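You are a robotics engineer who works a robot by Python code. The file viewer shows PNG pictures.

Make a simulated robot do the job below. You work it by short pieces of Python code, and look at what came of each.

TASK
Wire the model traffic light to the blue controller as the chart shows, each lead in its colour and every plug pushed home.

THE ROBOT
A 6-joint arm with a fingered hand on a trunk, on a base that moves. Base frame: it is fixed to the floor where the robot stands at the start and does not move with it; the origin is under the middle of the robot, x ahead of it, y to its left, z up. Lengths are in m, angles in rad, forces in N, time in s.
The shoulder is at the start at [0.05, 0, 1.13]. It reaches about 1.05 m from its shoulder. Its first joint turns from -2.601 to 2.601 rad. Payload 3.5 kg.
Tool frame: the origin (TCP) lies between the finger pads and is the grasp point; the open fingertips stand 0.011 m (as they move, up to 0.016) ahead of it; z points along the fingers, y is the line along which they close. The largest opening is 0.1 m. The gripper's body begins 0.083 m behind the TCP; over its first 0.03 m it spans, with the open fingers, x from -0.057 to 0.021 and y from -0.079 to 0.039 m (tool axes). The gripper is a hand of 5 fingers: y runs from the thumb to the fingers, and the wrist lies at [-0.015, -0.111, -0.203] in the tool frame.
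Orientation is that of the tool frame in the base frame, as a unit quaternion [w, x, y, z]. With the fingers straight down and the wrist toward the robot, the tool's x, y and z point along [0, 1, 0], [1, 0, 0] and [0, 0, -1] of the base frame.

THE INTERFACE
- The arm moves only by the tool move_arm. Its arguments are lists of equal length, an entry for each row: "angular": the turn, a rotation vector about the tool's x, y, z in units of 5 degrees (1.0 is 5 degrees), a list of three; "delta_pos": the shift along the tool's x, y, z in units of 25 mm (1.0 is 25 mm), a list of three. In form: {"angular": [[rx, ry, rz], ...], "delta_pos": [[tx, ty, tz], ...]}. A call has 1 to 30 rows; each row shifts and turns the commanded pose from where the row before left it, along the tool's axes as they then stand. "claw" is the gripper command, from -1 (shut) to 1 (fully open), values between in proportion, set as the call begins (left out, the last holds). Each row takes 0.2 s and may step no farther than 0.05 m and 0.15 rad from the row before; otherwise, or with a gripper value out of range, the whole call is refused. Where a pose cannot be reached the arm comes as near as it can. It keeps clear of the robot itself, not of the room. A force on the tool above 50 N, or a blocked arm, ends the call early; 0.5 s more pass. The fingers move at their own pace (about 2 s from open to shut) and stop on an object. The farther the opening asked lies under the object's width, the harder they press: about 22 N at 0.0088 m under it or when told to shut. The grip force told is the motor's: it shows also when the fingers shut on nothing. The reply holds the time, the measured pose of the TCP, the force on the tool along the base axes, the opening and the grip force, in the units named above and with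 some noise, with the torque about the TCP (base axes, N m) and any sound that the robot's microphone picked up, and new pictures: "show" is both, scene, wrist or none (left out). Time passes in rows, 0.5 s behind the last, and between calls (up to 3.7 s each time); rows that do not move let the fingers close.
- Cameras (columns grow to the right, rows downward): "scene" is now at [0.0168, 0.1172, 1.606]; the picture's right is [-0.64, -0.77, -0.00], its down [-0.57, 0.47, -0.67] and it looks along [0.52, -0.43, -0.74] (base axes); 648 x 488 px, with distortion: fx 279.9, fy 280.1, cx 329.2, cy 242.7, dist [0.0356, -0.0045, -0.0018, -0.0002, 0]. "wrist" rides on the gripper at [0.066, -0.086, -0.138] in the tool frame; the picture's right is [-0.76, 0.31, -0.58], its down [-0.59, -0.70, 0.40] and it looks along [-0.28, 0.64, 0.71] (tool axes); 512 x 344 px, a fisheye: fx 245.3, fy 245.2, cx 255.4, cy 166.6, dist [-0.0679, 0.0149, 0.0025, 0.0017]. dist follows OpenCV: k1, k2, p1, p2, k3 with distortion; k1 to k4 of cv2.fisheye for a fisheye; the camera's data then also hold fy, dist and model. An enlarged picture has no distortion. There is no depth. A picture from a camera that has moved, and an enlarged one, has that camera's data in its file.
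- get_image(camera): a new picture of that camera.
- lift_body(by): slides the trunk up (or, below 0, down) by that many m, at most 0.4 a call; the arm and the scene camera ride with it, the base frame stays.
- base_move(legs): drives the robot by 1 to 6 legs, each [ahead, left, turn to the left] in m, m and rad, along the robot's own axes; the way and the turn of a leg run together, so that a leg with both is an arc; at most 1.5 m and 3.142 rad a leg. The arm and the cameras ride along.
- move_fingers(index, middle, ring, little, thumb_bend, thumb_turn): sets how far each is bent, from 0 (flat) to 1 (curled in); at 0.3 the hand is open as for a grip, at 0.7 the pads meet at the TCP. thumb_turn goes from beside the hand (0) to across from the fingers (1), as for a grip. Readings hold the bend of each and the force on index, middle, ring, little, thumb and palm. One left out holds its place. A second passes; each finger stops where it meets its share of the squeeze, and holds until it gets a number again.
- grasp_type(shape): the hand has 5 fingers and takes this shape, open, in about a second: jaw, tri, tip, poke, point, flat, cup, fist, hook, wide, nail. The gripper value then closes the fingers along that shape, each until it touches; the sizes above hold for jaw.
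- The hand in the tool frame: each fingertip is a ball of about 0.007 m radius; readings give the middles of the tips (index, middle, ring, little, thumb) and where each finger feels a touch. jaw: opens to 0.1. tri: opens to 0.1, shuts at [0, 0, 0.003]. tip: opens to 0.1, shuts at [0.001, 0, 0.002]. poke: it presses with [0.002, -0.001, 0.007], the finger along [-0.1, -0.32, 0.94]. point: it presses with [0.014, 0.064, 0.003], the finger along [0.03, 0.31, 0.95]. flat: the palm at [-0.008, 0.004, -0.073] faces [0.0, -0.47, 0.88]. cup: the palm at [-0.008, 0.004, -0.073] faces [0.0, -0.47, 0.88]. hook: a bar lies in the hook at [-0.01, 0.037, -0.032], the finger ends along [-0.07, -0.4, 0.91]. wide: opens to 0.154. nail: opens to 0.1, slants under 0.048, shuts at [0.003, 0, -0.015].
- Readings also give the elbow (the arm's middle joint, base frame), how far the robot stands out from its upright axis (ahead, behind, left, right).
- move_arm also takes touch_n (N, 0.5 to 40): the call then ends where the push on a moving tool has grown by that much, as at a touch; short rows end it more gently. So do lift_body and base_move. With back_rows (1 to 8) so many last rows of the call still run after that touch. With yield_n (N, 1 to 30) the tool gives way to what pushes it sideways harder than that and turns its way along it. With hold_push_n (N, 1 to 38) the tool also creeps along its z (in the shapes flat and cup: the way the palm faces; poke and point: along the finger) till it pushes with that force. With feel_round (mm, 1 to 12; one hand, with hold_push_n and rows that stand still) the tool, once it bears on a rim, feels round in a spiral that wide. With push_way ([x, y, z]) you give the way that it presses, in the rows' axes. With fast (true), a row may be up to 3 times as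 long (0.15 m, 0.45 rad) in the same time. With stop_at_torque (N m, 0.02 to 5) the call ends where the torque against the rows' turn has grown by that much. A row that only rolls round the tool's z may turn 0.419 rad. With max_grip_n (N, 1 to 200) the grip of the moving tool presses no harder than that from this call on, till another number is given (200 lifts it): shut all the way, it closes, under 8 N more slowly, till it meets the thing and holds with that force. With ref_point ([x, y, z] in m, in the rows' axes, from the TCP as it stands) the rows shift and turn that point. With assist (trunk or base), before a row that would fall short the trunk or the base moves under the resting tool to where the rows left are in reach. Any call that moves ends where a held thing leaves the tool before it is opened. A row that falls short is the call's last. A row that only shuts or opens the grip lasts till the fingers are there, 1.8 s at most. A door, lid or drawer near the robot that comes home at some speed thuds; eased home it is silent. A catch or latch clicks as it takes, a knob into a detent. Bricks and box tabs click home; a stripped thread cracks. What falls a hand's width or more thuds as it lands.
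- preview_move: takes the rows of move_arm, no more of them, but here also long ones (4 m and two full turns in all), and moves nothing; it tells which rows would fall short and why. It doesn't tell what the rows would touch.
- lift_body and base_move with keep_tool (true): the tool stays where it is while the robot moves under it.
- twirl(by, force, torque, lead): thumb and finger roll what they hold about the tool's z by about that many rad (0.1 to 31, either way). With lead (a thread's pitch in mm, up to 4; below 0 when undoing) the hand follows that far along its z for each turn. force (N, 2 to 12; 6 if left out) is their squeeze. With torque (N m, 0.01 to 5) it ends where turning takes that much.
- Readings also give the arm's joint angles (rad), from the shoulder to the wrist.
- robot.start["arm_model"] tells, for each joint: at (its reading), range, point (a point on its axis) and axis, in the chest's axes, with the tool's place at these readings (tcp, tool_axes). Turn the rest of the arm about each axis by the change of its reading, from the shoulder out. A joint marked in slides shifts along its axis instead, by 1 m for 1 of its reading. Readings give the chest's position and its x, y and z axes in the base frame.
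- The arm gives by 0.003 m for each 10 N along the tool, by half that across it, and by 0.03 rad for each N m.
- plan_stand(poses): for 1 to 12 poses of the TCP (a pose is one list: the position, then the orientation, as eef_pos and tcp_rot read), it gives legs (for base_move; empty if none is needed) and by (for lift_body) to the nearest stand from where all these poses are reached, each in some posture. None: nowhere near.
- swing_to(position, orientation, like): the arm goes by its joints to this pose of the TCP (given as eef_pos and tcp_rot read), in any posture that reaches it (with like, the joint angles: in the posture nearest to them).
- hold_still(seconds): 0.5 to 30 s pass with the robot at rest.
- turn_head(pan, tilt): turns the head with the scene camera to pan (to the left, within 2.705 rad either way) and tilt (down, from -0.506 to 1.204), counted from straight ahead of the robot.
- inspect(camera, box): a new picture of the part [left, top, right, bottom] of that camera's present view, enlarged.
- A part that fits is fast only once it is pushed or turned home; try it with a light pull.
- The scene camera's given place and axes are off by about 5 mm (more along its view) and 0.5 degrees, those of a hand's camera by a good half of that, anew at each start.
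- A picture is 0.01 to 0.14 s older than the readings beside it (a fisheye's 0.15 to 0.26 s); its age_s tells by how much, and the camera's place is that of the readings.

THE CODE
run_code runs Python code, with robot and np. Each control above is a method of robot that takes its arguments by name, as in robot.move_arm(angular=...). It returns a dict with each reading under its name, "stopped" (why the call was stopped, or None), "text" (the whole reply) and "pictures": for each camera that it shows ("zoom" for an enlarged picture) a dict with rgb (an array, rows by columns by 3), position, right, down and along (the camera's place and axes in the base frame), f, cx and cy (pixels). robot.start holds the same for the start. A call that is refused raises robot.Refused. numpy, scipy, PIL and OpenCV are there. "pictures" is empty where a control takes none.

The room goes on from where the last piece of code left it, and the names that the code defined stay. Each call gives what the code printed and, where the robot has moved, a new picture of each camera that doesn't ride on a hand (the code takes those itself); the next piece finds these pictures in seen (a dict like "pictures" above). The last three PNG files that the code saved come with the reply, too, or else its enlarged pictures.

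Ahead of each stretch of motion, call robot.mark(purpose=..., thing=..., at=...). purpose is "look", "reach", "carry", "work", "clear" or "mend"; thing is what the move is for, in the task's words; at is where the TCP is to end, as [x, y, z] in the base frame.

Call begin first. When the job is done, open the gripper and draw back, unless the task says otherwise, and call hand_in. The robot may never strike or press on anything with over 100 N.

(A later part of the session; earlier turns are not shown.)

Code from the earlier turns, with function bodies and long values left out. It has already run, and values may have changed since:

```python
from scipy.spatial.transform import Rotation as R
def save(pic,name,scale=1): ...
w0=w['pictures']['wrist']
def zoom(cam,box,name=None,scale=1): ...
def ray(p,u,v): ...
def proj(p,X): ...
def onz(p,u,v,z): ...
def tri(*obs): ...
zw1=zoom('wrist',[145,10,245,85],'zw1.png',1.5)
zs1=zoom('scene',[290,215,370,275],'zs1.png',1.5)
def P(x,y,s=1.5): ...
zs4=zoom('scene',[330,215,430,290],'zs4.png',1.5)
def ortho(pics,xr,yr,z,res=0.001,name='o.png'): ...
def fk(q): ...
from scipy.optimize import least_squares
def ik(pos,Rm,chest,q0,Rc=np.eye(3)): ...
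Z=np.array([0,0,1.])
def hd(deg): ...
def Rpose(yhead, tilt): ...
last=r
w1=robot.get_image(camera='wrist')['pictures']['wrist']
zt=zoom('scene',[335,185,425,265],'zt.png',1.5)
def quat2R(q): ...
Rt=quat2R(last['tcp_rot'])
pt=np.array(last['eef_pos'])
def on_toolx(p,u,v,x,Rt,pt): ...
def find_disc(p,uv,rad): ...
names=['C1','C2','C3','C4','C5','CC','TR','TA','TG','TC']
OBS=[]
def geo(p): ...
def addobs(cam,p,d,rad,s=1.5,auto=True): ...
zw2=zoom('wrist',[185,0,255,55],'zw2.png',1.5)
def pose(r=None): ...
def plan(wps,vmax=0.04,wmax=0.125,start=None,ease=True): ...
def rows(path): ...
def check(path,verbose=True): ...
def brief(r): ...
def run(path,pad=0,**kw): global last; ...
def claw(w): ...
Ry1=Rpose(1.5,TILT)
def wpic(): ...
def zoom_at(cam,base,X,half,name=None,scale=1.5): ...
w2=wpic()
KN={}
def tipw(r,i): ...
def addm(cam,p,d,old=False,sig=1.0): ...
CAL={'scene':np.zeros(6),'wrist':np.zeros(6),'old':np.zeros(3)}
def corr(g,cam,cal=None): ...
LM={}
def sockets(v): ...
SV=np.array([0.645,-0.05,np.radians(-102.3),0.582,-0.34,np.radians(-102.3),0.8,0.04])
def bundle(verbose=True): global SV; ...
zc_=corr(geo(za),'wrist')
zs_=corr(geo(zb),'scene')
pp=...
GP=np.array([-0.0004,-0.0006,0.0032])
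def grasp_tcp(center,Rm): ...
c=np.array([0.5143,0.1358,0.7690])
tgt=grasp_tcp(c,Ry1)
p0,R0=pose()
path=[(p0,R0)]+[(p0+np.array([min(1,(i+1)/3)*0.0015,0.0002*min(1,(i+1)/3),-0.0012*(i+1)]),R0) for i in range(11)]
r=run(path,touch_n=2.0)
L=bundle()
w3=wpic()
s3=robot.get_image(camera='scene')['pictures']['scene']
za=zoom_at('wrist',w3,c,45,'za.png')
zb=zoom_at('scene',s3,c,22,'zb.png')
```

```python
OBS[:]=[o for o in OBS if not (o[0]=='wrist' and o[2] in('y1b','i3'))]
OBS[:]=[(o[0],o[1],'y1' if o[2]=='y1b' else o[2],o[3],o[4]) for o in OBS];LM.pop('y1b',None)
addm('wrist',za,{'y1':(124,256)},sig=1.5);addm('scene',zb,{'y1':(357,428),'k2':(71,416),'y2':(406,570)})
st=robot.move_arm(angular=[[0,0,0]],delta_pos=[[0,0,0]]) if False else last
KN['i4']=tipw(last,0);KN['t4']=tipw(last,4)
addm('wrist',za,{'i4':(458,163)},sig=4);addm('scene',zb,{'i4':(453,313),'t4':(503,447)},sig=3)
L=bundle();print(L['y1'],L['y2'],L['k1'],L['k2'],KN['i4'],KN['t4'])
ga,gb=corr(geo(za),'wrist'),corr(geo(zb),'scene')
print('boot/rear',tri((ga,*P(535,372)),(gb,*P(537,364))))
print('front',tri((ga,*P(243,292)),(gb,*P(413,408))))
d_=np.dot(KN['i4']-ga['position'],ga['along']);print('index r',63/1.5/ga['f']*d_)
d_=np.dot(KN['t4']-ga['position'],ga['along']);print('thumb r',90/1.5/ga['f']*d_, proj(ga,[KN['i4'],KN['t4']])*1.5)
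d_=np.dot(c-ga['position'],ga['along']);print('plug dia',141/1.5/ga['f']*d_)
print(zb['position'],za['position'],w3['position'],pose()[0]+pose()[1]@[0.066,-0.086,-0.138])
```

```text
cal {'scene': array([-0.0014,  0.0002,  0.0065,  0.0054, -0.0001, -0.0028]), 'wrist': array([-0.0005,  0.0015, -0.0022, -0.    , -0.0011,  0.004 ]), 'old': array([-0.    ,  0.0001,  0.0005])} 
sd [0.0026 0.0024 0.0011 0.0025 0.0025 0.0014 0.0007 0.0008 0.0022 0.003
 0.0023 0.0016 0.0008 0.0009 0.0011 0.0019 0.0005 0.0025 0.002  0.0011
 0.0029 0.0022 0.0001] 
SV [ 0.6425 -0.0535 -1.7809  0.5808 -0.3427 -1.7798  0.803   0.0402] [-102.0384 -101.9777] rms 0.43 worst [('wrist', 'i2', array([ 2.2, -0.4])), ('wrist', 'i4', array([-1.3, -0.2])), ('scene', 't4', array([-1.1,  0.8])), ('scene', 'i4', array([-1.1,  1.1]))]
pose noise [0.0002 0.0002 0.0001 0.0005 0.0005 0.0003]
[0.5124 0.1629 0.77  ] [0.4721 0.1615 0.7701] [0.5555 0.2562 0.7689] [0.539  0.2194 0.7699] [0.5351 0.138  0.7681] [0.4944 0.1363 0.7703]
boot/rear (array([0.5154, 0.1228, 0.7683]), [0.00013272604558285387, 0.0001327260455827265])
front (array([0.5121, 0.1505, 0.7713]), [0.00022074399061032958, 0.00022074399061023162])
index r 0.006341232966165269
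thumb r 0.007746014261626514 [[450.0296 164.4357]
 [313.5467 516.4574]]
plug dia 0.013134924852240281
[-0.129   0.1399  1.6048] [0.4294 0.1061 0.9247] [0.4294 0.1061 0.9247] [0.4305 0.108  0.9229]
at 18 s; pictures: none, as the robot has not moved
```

```python
r=robot.move_arm(angular=[[0,0,0]],delta_pos=[[0,0,0]],claw=-1);last=r;brief(r);print(r['text'])
w3=wpic();s3=robot.get_image(camera='scene')['pictures']['scene']
za=zoom_at('wrist',w3,c,45,'za.png')
zb=zoom_at('scene',s3,c,22,'zb.png')
```

```text
t 19.9 stop None pos [0.5147 0.1345 0.7754] F [1.1, 3.5, 11.3] T [0.07, -0.11, 0.06] w 0.013 gf 12.5 ff [18.9, 0.0, 0.1, 0.0, 0.1, 0.0] tips [0.0044, 0.0096, 0.0026] [0.0023, 0.0005, 0.0003] q [-0.002, 1.204, 0.0, 0.073, 0.883, -0.667, -0.38]
  extra {'mean force': [0.01, -0.13, 1.23], 'touch': [[0.0027, 0.0099, 0.0054], None, None, None, None], "joints allow a turn about the tool's z of": [3.142, -2.793]}
t: 19.9
eef_pos: [0.5147, 0.1345, 0.7754]
tcp_rot: [-0.217, 0.663, 0.683, 0.214]
wrist_force: [1.1, 3.5, 11.3]
mean force: [0.01, -0.13, 1.23]
ft_torque: [0.07, -0.11, 0.06]
gripper_width: 0.013
gripper_force: 12.5
shape: tip
bend: [0.69, 0.93, 0.98, 1.0, 0.73, 1.0]
finger forces: [18.9, 0.0, 0.1, 0.0, 0.1, 0.0]
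fingertips: [[0.0044, 0.0096, 0.0026], [-0.0091, -0.0111, -0.0368], [-0.023, -0.019, -0.0474], [-0.0311, -0.018, -0.0566], [0.0023, 0.0005, 0.0003]]
touch: [[0.0027, 0.0099, 0.0054], -, -, -, -]
joint angles: [-0.002, 1.204, 0.0, 0.073, 0.883, -0.667, -0.38]
elbow: [0.3157, 0.0015, 0.9666]
joints allow a turn about the tool's z of: [3.142, -2.793]
trunk travel left (down, up): [-0.625, 0.085]
robot x, y, heading: [-0.1578, 0.0013, 0.003]
stands out: [0.718, 0.332, 0.31, 0.31]
chest position: [-0.1592, 0.0002, 1.1288]
chest axes: [[1.0, 0.0002, 0.0], [-0.0002, 1.0, -0.0006], [0.0, 0.0006, 1.0]]
head pan, tilt: [-0.4, 0.85]
at 20 s; pictures: scene, za.png, zb.png
```

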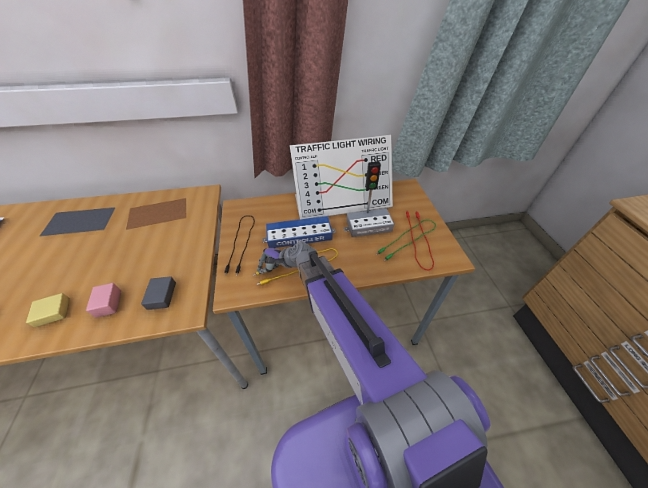

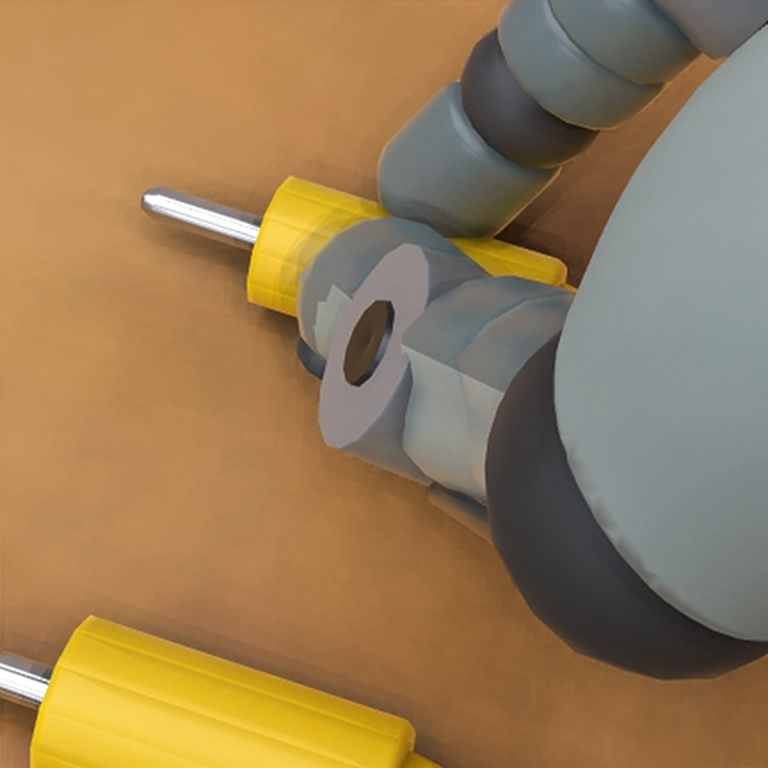

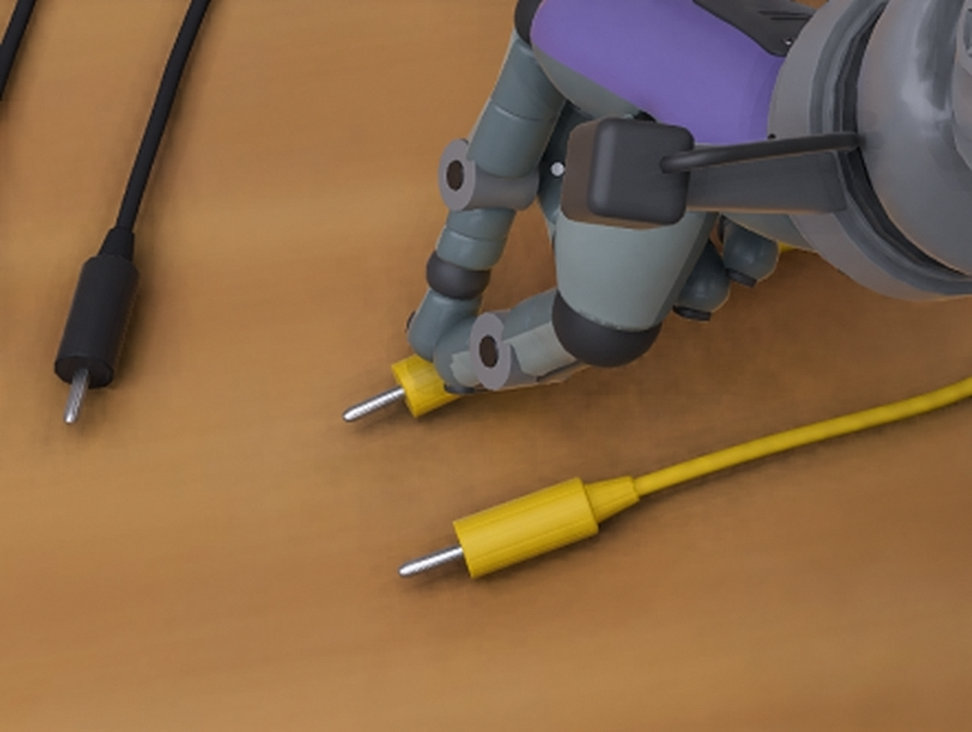

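```python
robot.mark(purpose='mend',thing='yellow lead, first plug',at=[0.515,0.136,0.770])
r=robot.move_arm(angular=[[0,0,0]],delta_pos=[[0,0,0]],claw=claw(0.026));last=r;brief(r)
g1,g2,g3,g4=corr(dict(geo(zw1),old=True),'wrist'),corr(dict(geo(zs1),old=True),'scene'),corr(geo(zw2),'wrist'),corr(geo(zt),'scene')
print('bottom FL',tri((g1,*P(133,325)),(g2,*P(283,628)),(g3,*P(90,312)),(g4,*P(228,475))))
print('top FL',tri((g1,*P(160,207)),(g2,*P(277,537)),(g3,*P(141,165)),(g4,*P(232,410))))
print('top FR',tri((g1,*P(537,622)),(g2,*P(768,345)),(g3,*P(578,668)),(g4,*P(612,357))))
print('bottom FR',tri((g1,*P(492,707)),(g2,*P(765,437)),(g4,*P(603,423))))
print('tab corner',tri((g1,*P(92,177)),(g2,*P(58,612)),(g3,*P(31,136)),(g4,*P(79,431))))
g5=corr(dict(geo(zs4),old=True),'scene')
print('g1 pin',tri((g1,*P(17,542)),(g5,*P(136,633)),(g4,*P(453,630))))
print('g1 boot end',tri((g1,*P(192,634)),(g5,*P(205,540)),(g3,*P(192,663)),(g4,*P(535,571))))
print('g2 boot end',tri((g1,*P(148,714)),(g5,*P(295,587)),(g3,*P(155,747)),(g4,*P(603,627))))
```

```text
t 21.8 stop None pos [0.5164 0.1362 0.7768] F [0.1, -0.4, 0.1] T [-0.03, 0.01, 0.0] w 0.0253 gf 0.1 ff [0.1, 0.0, 0.1, 0.0, 0.0, 0.1] tips [0.0002, 0.0224, 0.0041] [0.0002, -0.0207, 0.0033] q [-0.003, 1.208, 0.0, 0.072, 0.885, -0.667, -0.38]
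  extra {'mean force': [-0.03, -0.07, 1.33], "joints allow a turn about the tool's z of": [3.142, -2.793]}
bottom FL (array([ 0.5568, -0.2495,  0.758 ]), [0.0005524204220518027, 0.0006833070975360382, 0.0006208408401960813, 0.0008379377743099577])
top FL (array([ 0.5567, -0.249 ,  0.8016]), [0.0005803198767906654, 0.0005554654440242235, 0.0006986892771936718, 0.0004448896885316252])
top FR (array([ 0.521 , -0.4179,  0.8013]), [0.000706845128940342, 0.000460184195394453, 0.0005805379882724142, 0.0003794604488128071])
bottom FR (array([ 0.5192, -0.4195,  0.7596]), [0.0014219276008911302, 0.0024297785484613467, 0.0012388748722081458])
tab corner (array([ 0.6063, -0.1987,  0.7585]), [0.0006956415812645483, 0.0007102751184044394, 0.0006815123208686855, 0.0012751245150350097])
g1 pin (array([ 0.4348, -0.2955,  0.7646]), [0.00021844031388263478, 0.0008005232752402293, 0.0006025592882944726])
g1 boot end (array([ 0.4495, -0.3435,  0.7652]), [0.0003893499381461012, 0.0005140203071587425, 0.0005337526486630438, 0.0007324920136822973])
g2 boot end (array([ 0.4117, -0.3543,  0.7652]), [0.0004347842313990465, 0.00020631931053023364, 0.0007262174319885496, 0.0004381160082744489])
at 22 s; pictures: scene
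```

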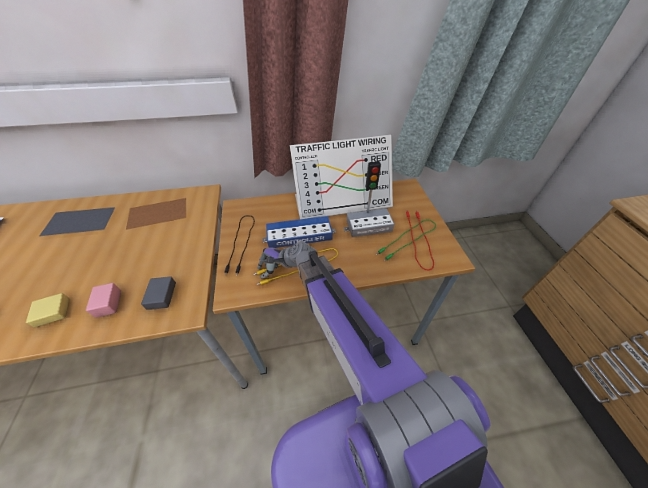

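```python
w3=wpic();s3=robot.get_image(camera='scene')['pictures']['scene']
za=zoom_at('wrist',w3,c,45,'za.png')
zb=zoom_at('scene',s3,c,22,'zb.png')
zk=zoom_at('wrist',w3,[0.55,0.24,0.765],45,'zk.png')
print(za['position'],w3['position'])
```

```text
[0.4287 0.1054 0.9284] [0.4287 0.1054 0.9284]
at 22 s; pictures: za.png, zb.png, zk.png
```

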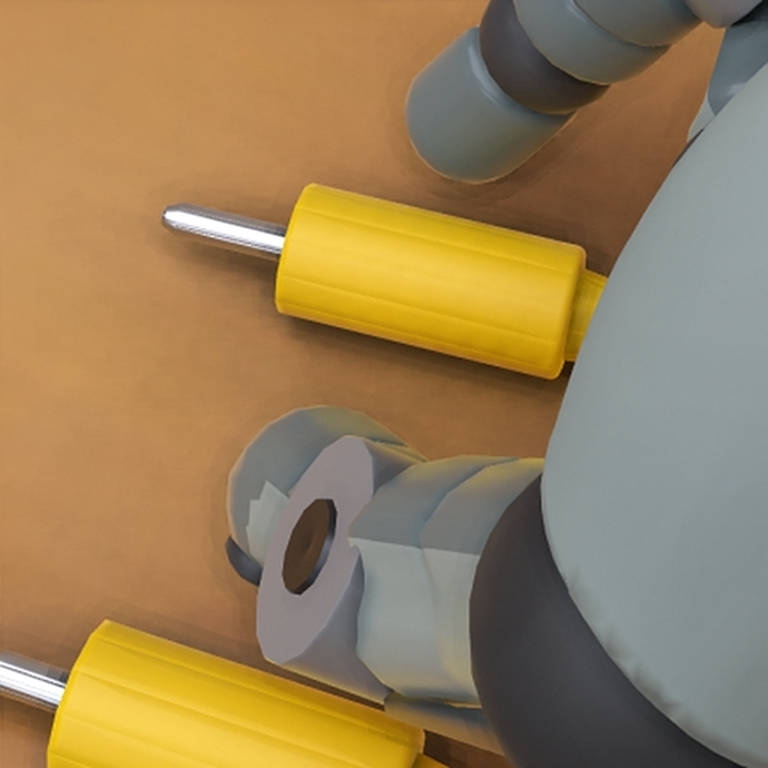

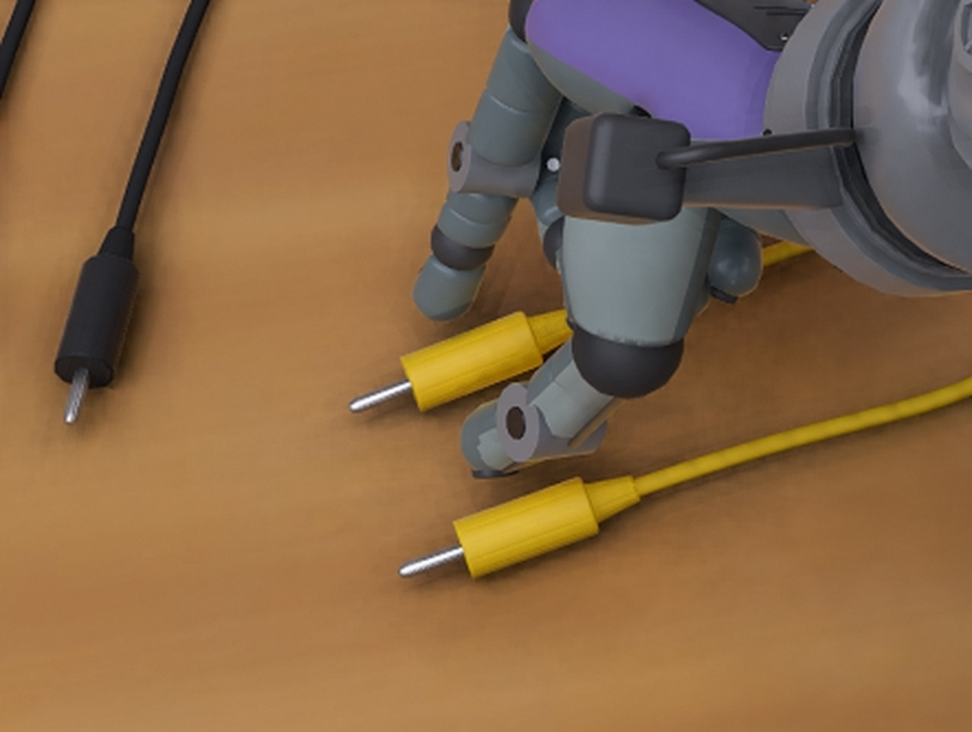

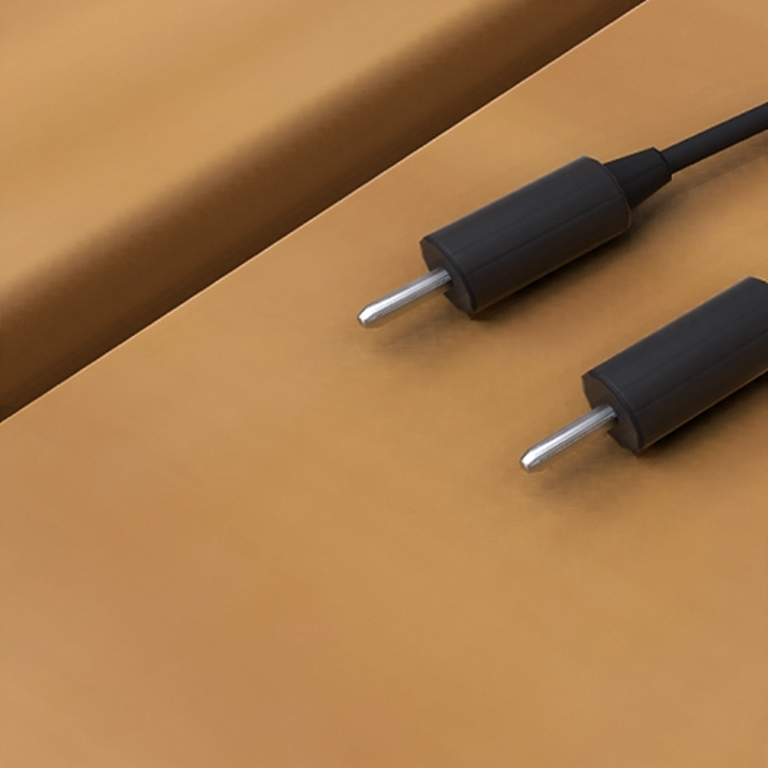

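```python
for i in range(4):
    r=robot.hold_still(seconds=0.5);last=r;w_=wpic();p_,R_=pose(r)
    B=np.stack([w_['right'],w_['down'],w_['along']],1)
    print(r['t'],p_,r['tcp_rot'],r['wrist_force'],r.get('mean force'),w_['position'],w_['along'],R_.T@(w_['position']-p_),r['joint angles'])
```

```text
22.4 [0.5165 0.1362 0.7769] [-0.216, 0.663, 0.683, 0.214] [0.7, 0.7, -0.4] [0.15, -0.42, -0.14] [0.4287 0.1054 0.9285] [ 0.6421  0.2    -0.7401] [ 0.0651 -0.0877 -0.1404] [-0.003, 1.208, 0.0, 0.072, 0.885, -0.667, -0.38]
22.9 [0.5165 0.1362 0.7769] [-0.216, 0.663, 0.683, 0.214] [-0.3, -0.4, -0.9] [0.19, -0.08, -0.3] [0.4287 0.1054 0.9285] [ 0.6421  0.2    -0.7401] [ 0.0651 -0.0877 -0.1404] [-0.003, 1.208, 0.0, 0.072, 0.885, -0.667, -0.38]
23.4 [0.5164 0.1362 0.7769] [-0.216, 0.663, 0.683, 0.214] [-1.2, 0.2, 0.2] [-0.14, -0.28, -0.35] [0.4287 0.1054 0.9285] [ 0.642   0.2001 -0.7401] [ 0.0651 -0.0876 -0.1404] [-0.003, 1.208, 0.0, 0.072, 0.885, -0.667, -0.38]
23.9 [0.5165 0.1362 0.7769] [-0.216, 0.663, 0.683, 0.214] [-0.2, 0.2, 0.0] [-0.15, 0.11, -0.06] [0.4287 0.1054 0.9284] [ 0.642   0.2001 -0.7401] [ 0.065  -0.0877 -0.1403] [-0.003, 1.208, 0.0, 0.072, 0.885, -0.667, -0.38]
at 24 s; pictures: scene
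```

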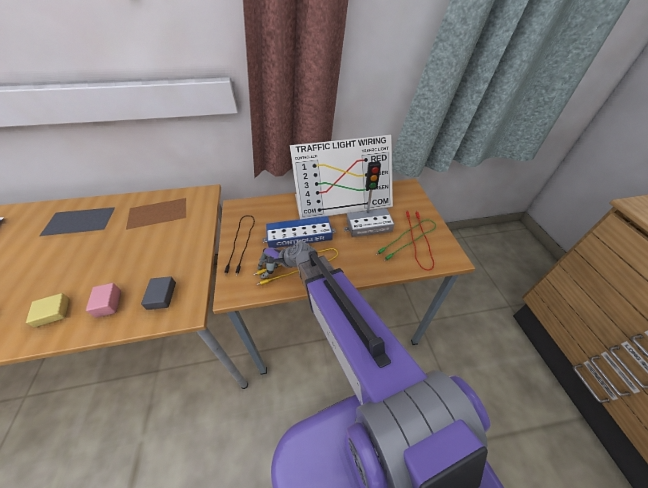

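```python
SAMP=[]
def camB(g):
    B=np.stack([g['right'],g['down'],g['along']],1);u_,_,vt_=np.linalg.svd(B);return u_@vt_
def addsamp(g,p_,R_): SAMP.append((R_.T@(np.array(g['position'])-p_),R.from_matrix(R_.T@camB(g))))
addsamp(w0,np.array(robot.start['eef_pos']),quat2R(robot.start['tcp_rot']))
addsamp(w1,pt,Rt)
addsamp(w2,np.array([0.5205,0.1355,0.8144]),quat2R([-0.214,0.665,0.684,0.208]))
addsamp(ga_:=[o[1] for o in OBS if o[0]=='wrist' and o[2]=='i4'][0],np.array([0.5158,0.1362,0.7721]),quat2R([-0.217,0.664,0.684,0.211]))
addsamp(w_,*pose())
for s_ in SAMP: print(s_[0],s_[1].as_rotvec())
def toolpose(g):
    cm=np.mean([s_[0] for s_ in SAMP]+[np.array([0.066,-0.086,-0.138])],0);Bm=R.concatenate([s_[1] for s_ in SAMP]).mean().as_matrix()
    Rm=camB(g)@Bm.T;return np.array(g['position'])-Rm@cm,Rm
print(toolpose(w2)[0],toolpose(ga_)[0],toolpose(w_)[0])
def tw(g,t): p_,R_=toolpose(g);return p_+R_@np.array(t)
KN['i1']=tw(w1,[0.0009,0.0544,0]);KN['m1']=tw(w1,[-0.0087,-0.0106,-0.0304])
KN['i2']=tw(w2,[-0.0013,0.0193,0.004]);KN['t2']=tw(w2,[-0.0001,-0.0207,0.0028])
KN['i4']=tw(ga_,[-0.0013,0.0193,0.004]);KN['t4']=tw(ga_,[-0.0004,-0.0214,0.0019])
OBS[:]=[o for o in OBS if o[2] not in('i3','t3')]
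for o in OBS:
    if o[2] in KN: o[1]['sig']=0.0012*o[1]['f']/np.linalg.norm(KN[o[2]]-o[1]['position'])
addm('wrist',zk,{'k1':(367,317),'k2':(531,460)},sig=1.5)
addm('wrist',zw1,{'g1':(17,542),'g1b':(192,634),'g2b':(148,714)},sig=1.5);addm('scene',zs4,{'g1':(136,633),'g1b':(205,540),'g2b':(295,587)},sig=1.5)
addm('wrist',zw2,{'g1b':(192,663),'g2b':(155,747)},sig=1.5);addm('scene',zt,{'g1':(453,630),'g1b':(535,571),'g2b':(603,627)},sig=1.5)
FLAT=['k1','k2','y1','y2','g1','g1b','g2b']
def bundle(verbose=True):
    global SV
    free=sorted({o[2] for o in OBS if o[2] not in names and o[2] not in KN})
    for n in free:
        if n not in LM: LM[n]=tri(*[(corr(o[1],o[0]),o[3],o[4]) for o in OBS if o[2]==n])[0]
    keys=[(o[0],)+tuple(np.round(o[1]['position'],5)) for o in OBS]
    x0=np.r_[CAL['scene'],CAL['wrist'],SV,np.array([LM[n] for n in free]).ravel()]
    def f(x,ret=False):
        cal={'scene':x[:6],'wrist':x[6:12],'old':np.zeros(3)}
        L=sockets(x[12:20]);L.update(KN);L.update({n:x[20+3*i:23+3*i] for i,n in enumerate(free)})
        res=[];cache={}
        for o,k in zip(OBS,keys):
            if k not in cache: cache[k]=corr(o[1],o[0],cal)
            g=cache[k];X=L[o[2]]-g['position'];zc_=X@g['along'];sg=o[1].get('sig',0.7)
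            res.append([(o[1]['f']*(X@g['right'])/zc_+o[1]['cx']-o[3])/sg,(o[1]['f']*(X@g['down'])/zc_+o[1]['cy']-o[4])/sg])
        res=np.array(res)
        if ret: return res,L
        zs=np.array([L[n][2] for n in FLAT if n in L])
        return np.r_[res.ravel(),x[:6]/[.004,.004,.008,.007,.007,.007],x[6:12]/[.0025,.0025,.004,.004,.004,.004],(x[19]-0.04)/0.0005,(zs-zs.mean())/0.0004]
    s=least_squares(f,x0,x_scale=0.001,method='lm');x=s.x
    CAL.update(scene=x[:6],wrist=x[6:12],old=np.zeros(3));SV=x[12:20]
    res,L=f(x,True);LM.update({n:L[n] for n in L if n not in KN})
    if verbose:
        sd=np.sqrt(np.diag(np.linalg.inv(s.jac.T@s.jac)))
        print('cal',CAL['scene'],CAL['wrist'],'\nsd',sd[:20],'\nSV',SV,np.degrees(SV[[2,5]]),'rms',res.std().round(2),'worst',[(OBS[i][0],OBS[i][2],res[i].round(1)) for i in np.argsort(-np.abs(res).max(1))[:6]])
    return L
L=bundle()
for n in FLAT: print(n,L[n])
```

```text
[ 0.0642 -0.0862 -0.1378] [-0.6578  0.794   2.4231]
[ 0.0659 -0.0874 -0.1381] [-0.6558  0.7931  2.4239]
[ 0.0665 -0.0884 -0.1387] [-0.6576  0.7963  2.4229]
[ 0.0656 -0.0872 -0.1406] [-0.6593  0.797   2.4235]
[ 0.065  -0.0877 -0.1403] [-0.6575  0.796   2.4209]
[0.5193 0.1364 0.8148] [0.516  0.1351 0.7735] [0.5162 0.135  0.7778]
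cal [ 0.0019  0.0011  0.0054  0.0071 -0.0038 -0.0014] [ 0.0001 -0.     -0.0058  0.0008 -0.0046  0.0077] 
sd [0.0019 0.0013 0.0006 0.0013 0.0017 0.0007 0.0006 0.0006 0.0017 0.0011
 0.0016 0.0014 0.0011 0.0004 0.0022 0.001  0.0007 0.0031 0.0015 0.0001] 
SV [ 0.6408 -0.0521 -1.7824  0.579  -0.3402 -1.7825  0.8072  0.0401] [-102.1257 -102.1281] rms 0.9 worst [('wrist', 'TR', array([-2.5,  0.2])), ('wrist', 'TG', array([-2.5, -0.7])), ('wrist', 'TC', array([-2.5, -1.1])), ('wrist', 'y1', array([-0.3, -2.4])), ('wrist', 'TA', array([-2.4, -0.1])), ('wrist', 'y1', array([0.5, 2.2]))]
k1 [0.5551 0.2571 0.7714]
k2 [0.5393 0.2203 0.7716]
y1 [0.5125 0.1637 0.7716]
y2 [0.4716 0.1622 0.7719]
g1 [ 0.4322 -0.2932  0.771 ]
g1b [ 0.4468 -0.3409  0.771 ]
g2b [ 0.4091 -0.3517  0.7709]
at 24 s; pictures: none, as the robot has not moved
```

```python
ga,gb=corr(geo(za),'wrist'),corr(geo(zb),'scene')
for z in (0.764,0.771): print(z,onz(ga,*P(176,218),z),onz(ga,*P(292,249),z),onz(ga,*P(574,312),z),'|',onz(gb,*P(356,406),z),onz(gb,*P(534,338),z))
p0,R0=pose()
path=[(p0,R0)]+[(p0+np.array([min(1,(i+1)/3)*0.0035,0,-0.0012*(i+1)]),R0) for i in range(14)]
r=run(path,touch_n=4.0)
r=robot.hold_still(seconds=0.5);last=r;brief(r)
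w3=wpic();s3=robot.get_image(camera='scene')['pictures']['scene']
print(toolpose(w3)[0])
za=zoom_at('wrist',w3,c,45,'za.png')
zb=zoom_at('scene',s3,c,22,'zb.png')
```

```text
0.764 [0.5231 0.1643 0.764 ] [0.5238 0.1515 0.764 ] [0.5268 0.1217 0.764 ] | [0.5244 0.1627 0.764 ] [0.5273 0.1222 0.764 ]
0.771 [0.5191 0.1619 0.771 ] [0.5197 0.1495 0.771 ] [0.5226 0.1209 0.771 ] | [0.5189 0.1625 0.771 ] [0.5219 0.1223 0.771 ]
t 25.0 stop stopped in row 3: the force on the tool changed by as much as was asked; the commanded pose now lies on the row's line, as far along as the tool got pos [0.5172 0.1345 0.7707] F [0.7, 0.2, 1.2] T [0.02, 0.0, 0.0] w 0.0253 gf 0.0 ff [0.0, 0.0, 0.1, 0.0, 1.0, 0.1] tips [-0.0005, 0.0192, 0.0026] [0.0002, -0.0207, 0.0033] q [-0.003, 1.204, 0.0, 0.077, 0.869, -0.672, -0.365]
  extra {'touch': [None, None, None, None, [-0.005, -0.0223, 0.0124]], "joints allow a turn about the tool's z of": [3.142, -2.793], 'stopped in row 3': "the force on the tool changed by as much as was asked; the commanded pose now lies on the row's line, as far along as the tool got"}
t 25.5 stop None pos [0.5172 0.1341 0.7705] F [-0.5, 0.0, 2.0] T [-0.05, 0.06, -0.01] w 0.0253 gf 0.1 ff [0.1, 0.1, 0.1, 0.0, 2.3, 0.0] tips [-0.0005, 0.0192, 0.0026] [0.0014, -0.0218, 0.003] q [-0.003, 1.204, 0.0, 0.077, 0.871, -0.672, -0.367]
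  extra {'mean force': [0.03, -0.12, 1.34], 'touch': [None, None, None, None, [-0.0054, -0.0214, 0.0124]]}
[0.5162 0.1348 0.7733]
at 26 s; pictures: scene, za.png, zb.png
```

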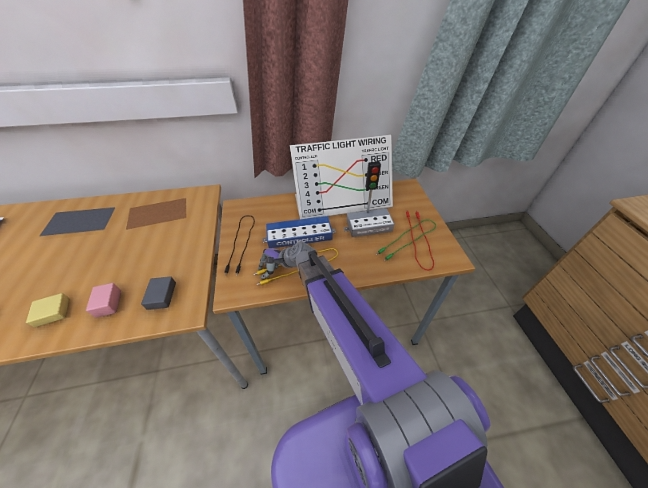

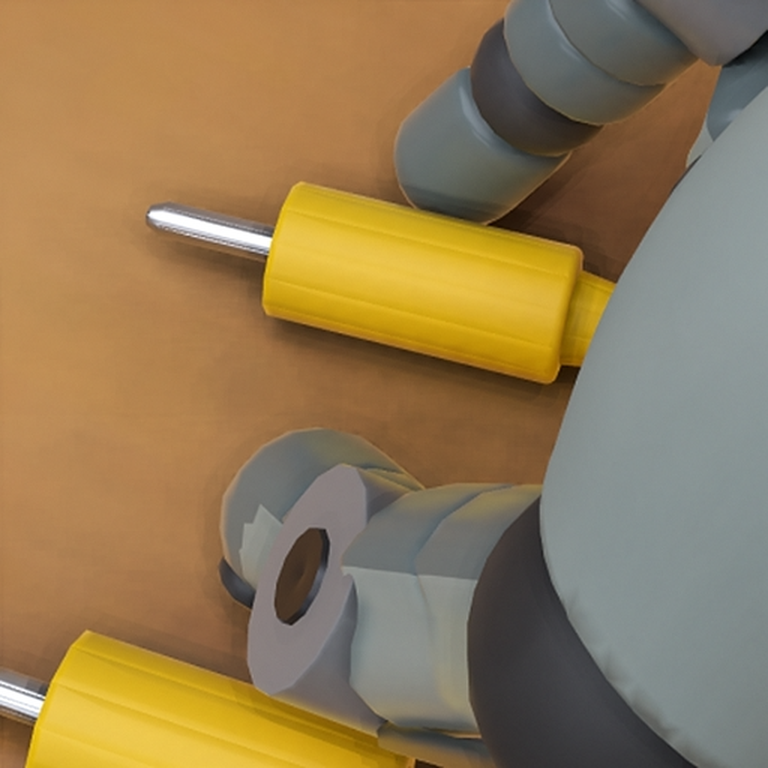

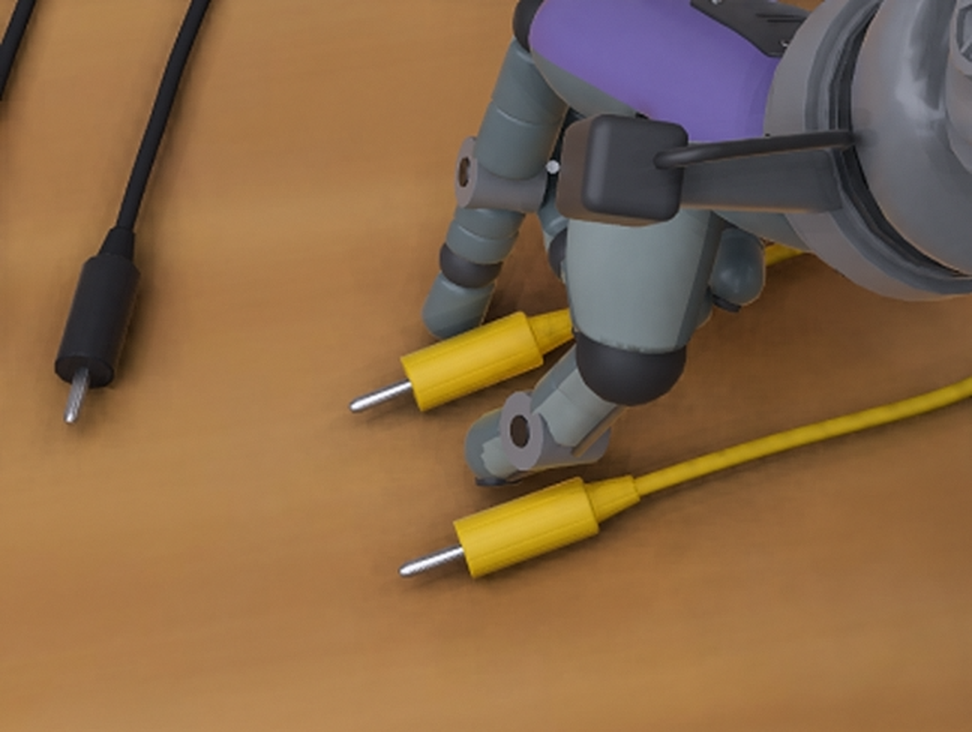

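```python
addsamp(w3,*pose())
p0,R0=pose()
R1=R.from_rotvec(np.radians(3)*hd(91.5)).as_matrix()@R0
r=run(plan([(p0+[0.0045,0.0005,0.0015],R1)],vmax=0.003),pad=1)
down=(pose()[1].T@-Z).tolist()
r=robot.move_arm(angular=[[0,0,0]]*5,delta_pos=[[0,0,0]]*5,hold_push_n=2.5,push_way=down);last=r;brief(r)
print(r['text'].split('\n')[-1]); print(toolpose(wpic())[0])
r=robot.move_arm(angular=[[0,0,0]]*10,delta_pos=[[0,0,0]]*10,claw=-1,max_grip_n=5,hold_push_n=2.5,push_way=down);last=r;brief(r)
w3=wpic();s3=robot.get_image(camera='scene')['pictures']['scene']
print(toolpose(w3)[0])
za=zoom_at('wrist',w3,c,45,'za.png')
zb=zoom_at('scene',s3,c,22,'zb.png')
```

```text
t 26.4 stop None pos [0.5204 0.1352 0.7749] F [-0.2, -0.5, 1.2] T [0.02, 0.01, -0.01] w 0.0247 gf 0.0 ff [0.0, 0.1, 0.0, 0.1, 0.0, 0.1] tips [-0.0005, 0.0192, 0.0026] [-0.0012, -0.0213, 0.003] q [-0.005, 1.222, 0.0, 0.084, 0.805, -0.71, -0.286]
  extra {"joints allow a turn about the tool's z of": [2.793, -2.618]}
t 27.6 stop None pos [0.5228 0.1342 0.7725] F [0.3, -1.0, 3.3] T [-0.01, -0.04, -0.03] w 0.0244 gf 0.2 ff [2.7, 0.0, 0.1, 0.0, 0.0, 0.0] tips [-0.0005, 0.0192, 0.0026] [-0.0002, -0.0217, 0.0026] q [-0.005, 1.22, 0.0, 0.086, 0.808, -0.707, -0.293]
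  extra {'mean force': [-0.08, -0.68, 1.68], 'touch': [[-0.0057, 0.0241, 0.0096], None, None, None, None], "joints allow a turn about the tool's z of": [2.793, -2.618]}
head pan, tilt: [-0.4, 0.85]
[0.5223 0.1341 0.7722]
t 30.8 stop None pos [0.5212 0.1352 0.7711] F [0.6, 0.9, 3.3] T [-0.01, -0.05, 0.01] w 0.0132 gf 5.1 ff [5.3, 0.0, 0.0, 0.1, 3.6, 0.0] tips [-0.0003, 0.0181, 0.0035] [0.0003, -0.0049, 0.002] q [-0.005, 1.218, 0.0, 0.086, 0.81, -0.709, -0.293]
  extra {'mean force': [0.24, 0.14, 2.72], 'touch': [[-0.0024, 0.0155, 0.0058], None, None, None, [0.0, 0.0011, 0.004]], "joints allow a turn about the tool's z of": [2.793, -2.618]}
[0.5218 0.1344 0.772 ]
at 31 s; pictures: scene, za.png, zb.png
```

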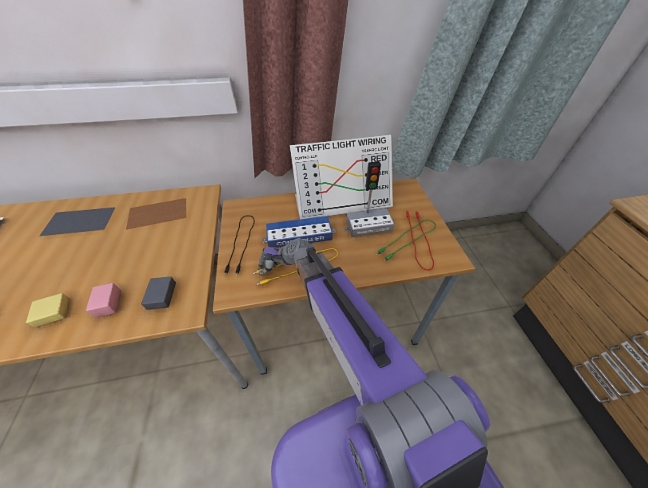

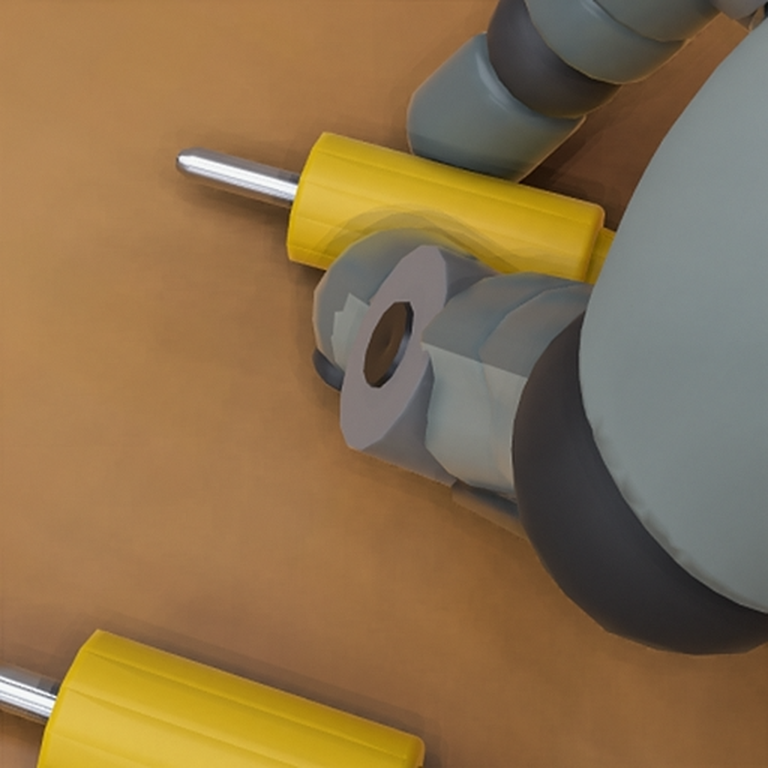

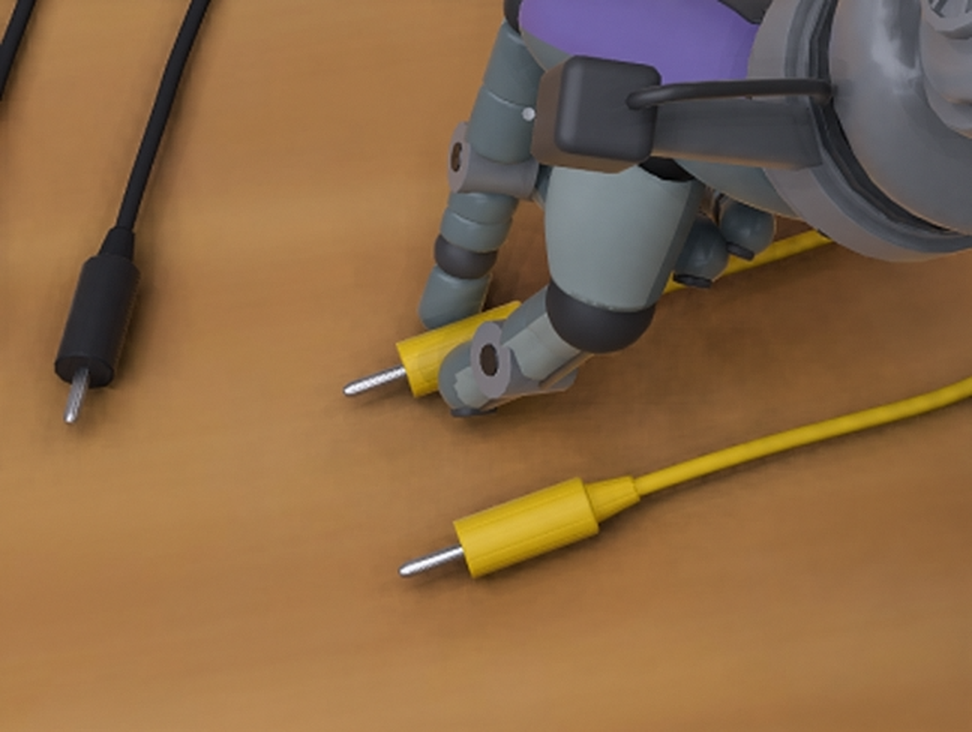

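```python
addsamp(w3,*pose())
robot.mark(purpose='carry',thing='yellow lead, first plug to controller socket 1',at=[0.663,0.044,0.82])
WBOX=[190,170,280,260]
def wz(name=None): return zoom('wrist',WBOX,name,1.5)
zA=wz('zA.png')
p0,R0=pose()
r=run([(p0,R0)]+[(p0+[0,0,h],R0) for h in (0.003,0.008,0.014,0.02)])
zB=wz('zB.png')
r=robot.hold_still(seconds=1.0);last=r;brief(r)
zC=wz('zC.png')
```

```text
t 32.1 stop None pos [0.522  0.1342 0.792 ] F [0.5, 0.9, -0.6] T [-0.05, 0.0, 0.01] w 0.0139 gf 3.1 ff [2.2, 0.1, 0.0, 0.0, 2.5, 0.0] tips [0.0008, 0.0183, 0.0027] [0.0008, -0.0065, 0.0032] q [-0.003, 1.253, 0.0, 0.079, 0.78, -0.733, -0.257]
  extra {'touch': [[0.0008, 0.0129, 0.0048], None, None, None, [-0.0005, 0.0, 0.0046]], "joints allow a turn about the tool's z of": [2.793, -2.443]}
t 33.1 stop None pos [0.522  0.1343 0.7918] F [0.3, -0.2, -0.1] T [-0.02, 0.0, 0.01] w 0.0151 gf 2.5 ff [2.3, 0.0, 0.1, 0.1, 2.5, 0.0] tips [0.0008, 0.0183, 0.0027] [0.0008, -0.0065, 0.0032] q [-0.003, 1.253, 0.0, 0.079, 0.78, -0.733, -0.257]
  extra {'mean force': [0.07, -0.01, -0.19], 'touch': [[0.0003, 0.0133, 0.0052], None, None, None, [-0.0003, 0.0007, 0.0039]]}
at 33 s; pictures: scene, zA.png, zB.png, zC.png
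```

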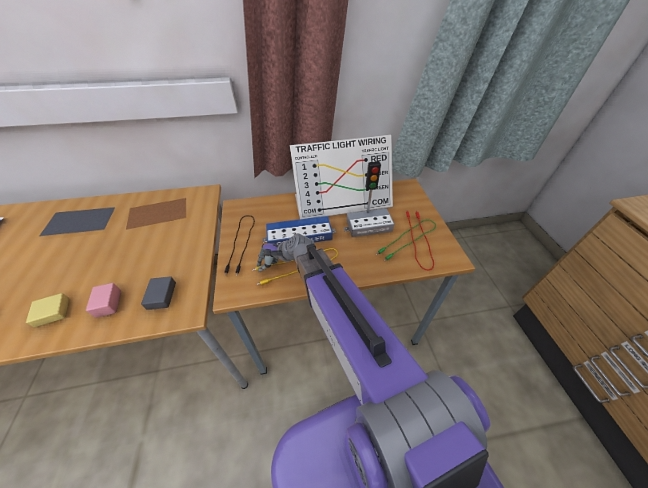

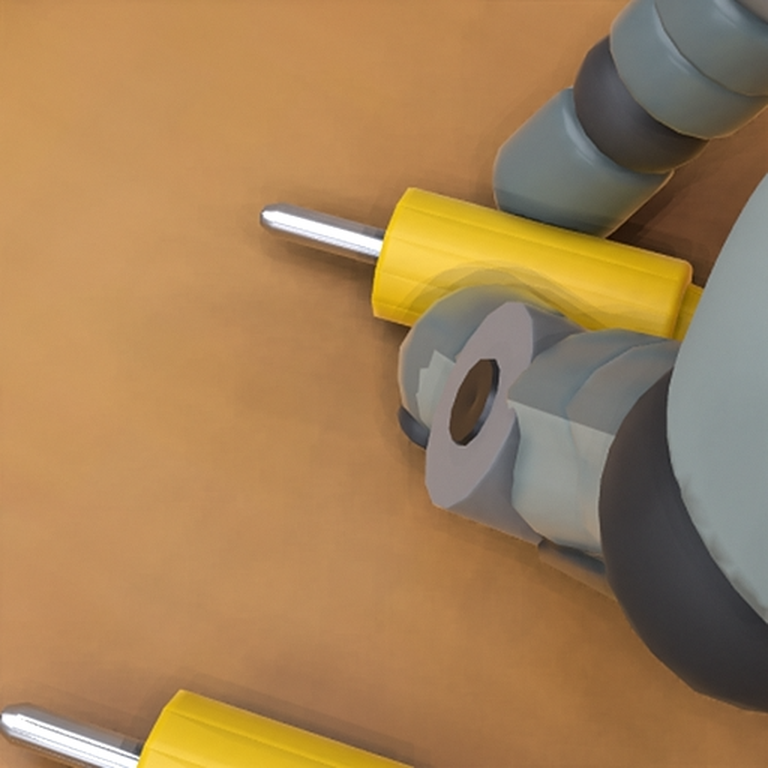

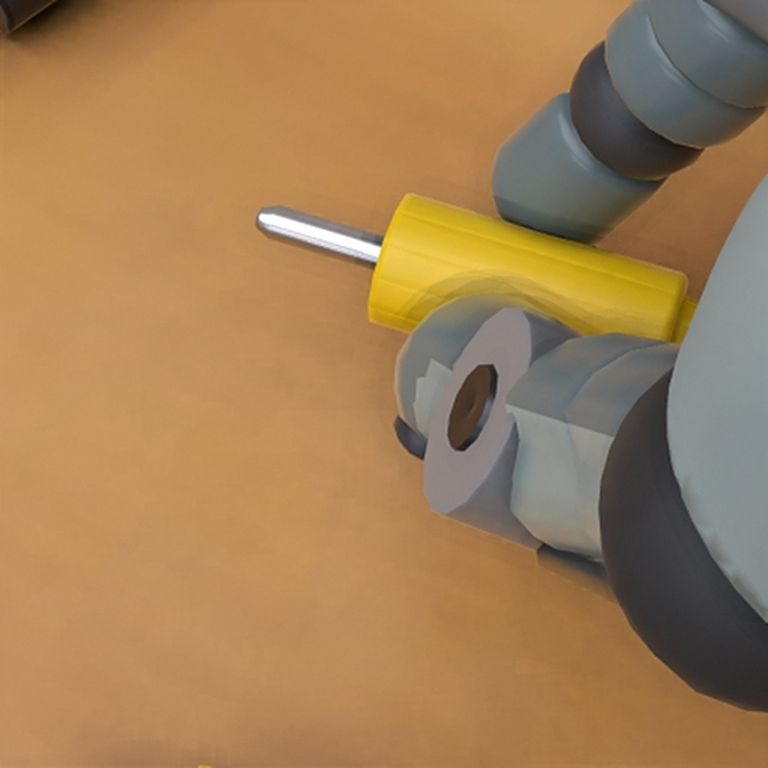

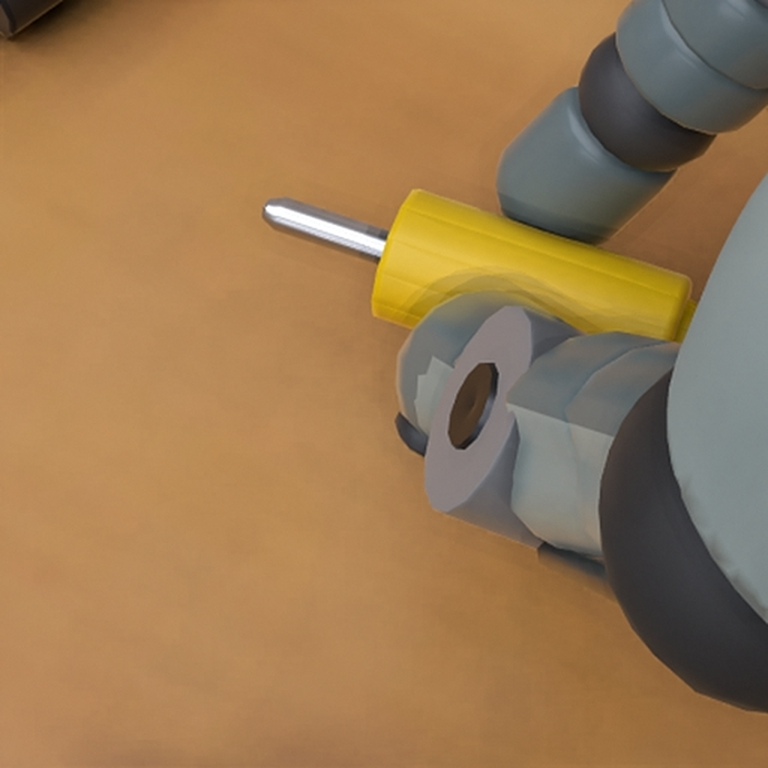

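```python
r=robot.move_arm(angular=[[0,0,0]]*4,delta_pos=[[0,0,0]]*4,max_grip_n=10);last=r;brief(r)
zB=wz('zB.png')
r=robot.hold_still(seconds=1.0);last=r;brief(r)
zC=wz('zC.png')
s3=robot.get_image(camera='scene')['pictures']['scene']
zb=zoom_at('scene',s3,pose()[0],22,'zb.png')
```

```text
t 34.0 stop None pos [0.522  0.1343 0.7918] F [0.3, 0.0, 0.3] T [-0.04, -0.03, -0.01] w 0.0119 gf 4.7 ff [3.2, 0.1, 0.0, 0.0, 3.1, 0.0] tips [0.0003, 0.0183, 0.0035] [0.0012, -0.0049, 0.0025] q [-0.003, 1.253, 0.0, 0.079, 0.78, -0.733, -0.257]
  extra {'mean force': [-0.11, -0.01, -0.32], 'touch': [[-0.0008, 0.0132, 0.0052], None, None, None, [-0.0006, 0.0008, 0.0039]], "joints allow a turn about the tool's z of": [2.793, -2.443]}
t 35.0 stop None pos [0.522  0.1343 0.7918] F [0.0, -0.7, 0.9] T [0.02, -0.01, 0.01] w 0.0119 gf 4.5 ff [3.3, 0.0, 0.0, 0.0, 3.3, 0.0] tips [0.0003, 0.0183, 0.0035] [0.0012, -0.0049, 0.0025] q [-0.003, 1.253, 0.0, 0.079, 0.782, -0.733, -0.257]
  extra {'mean force': [0.04, -0.02, -0.21], 'touch': [[-0.0012, 0.0125, 0.0047], None, None, None, [0.0005, 0.0012, 0.0029]]}
at 35 s; pictures: scene, zB.png, zC.png, zb.png
```

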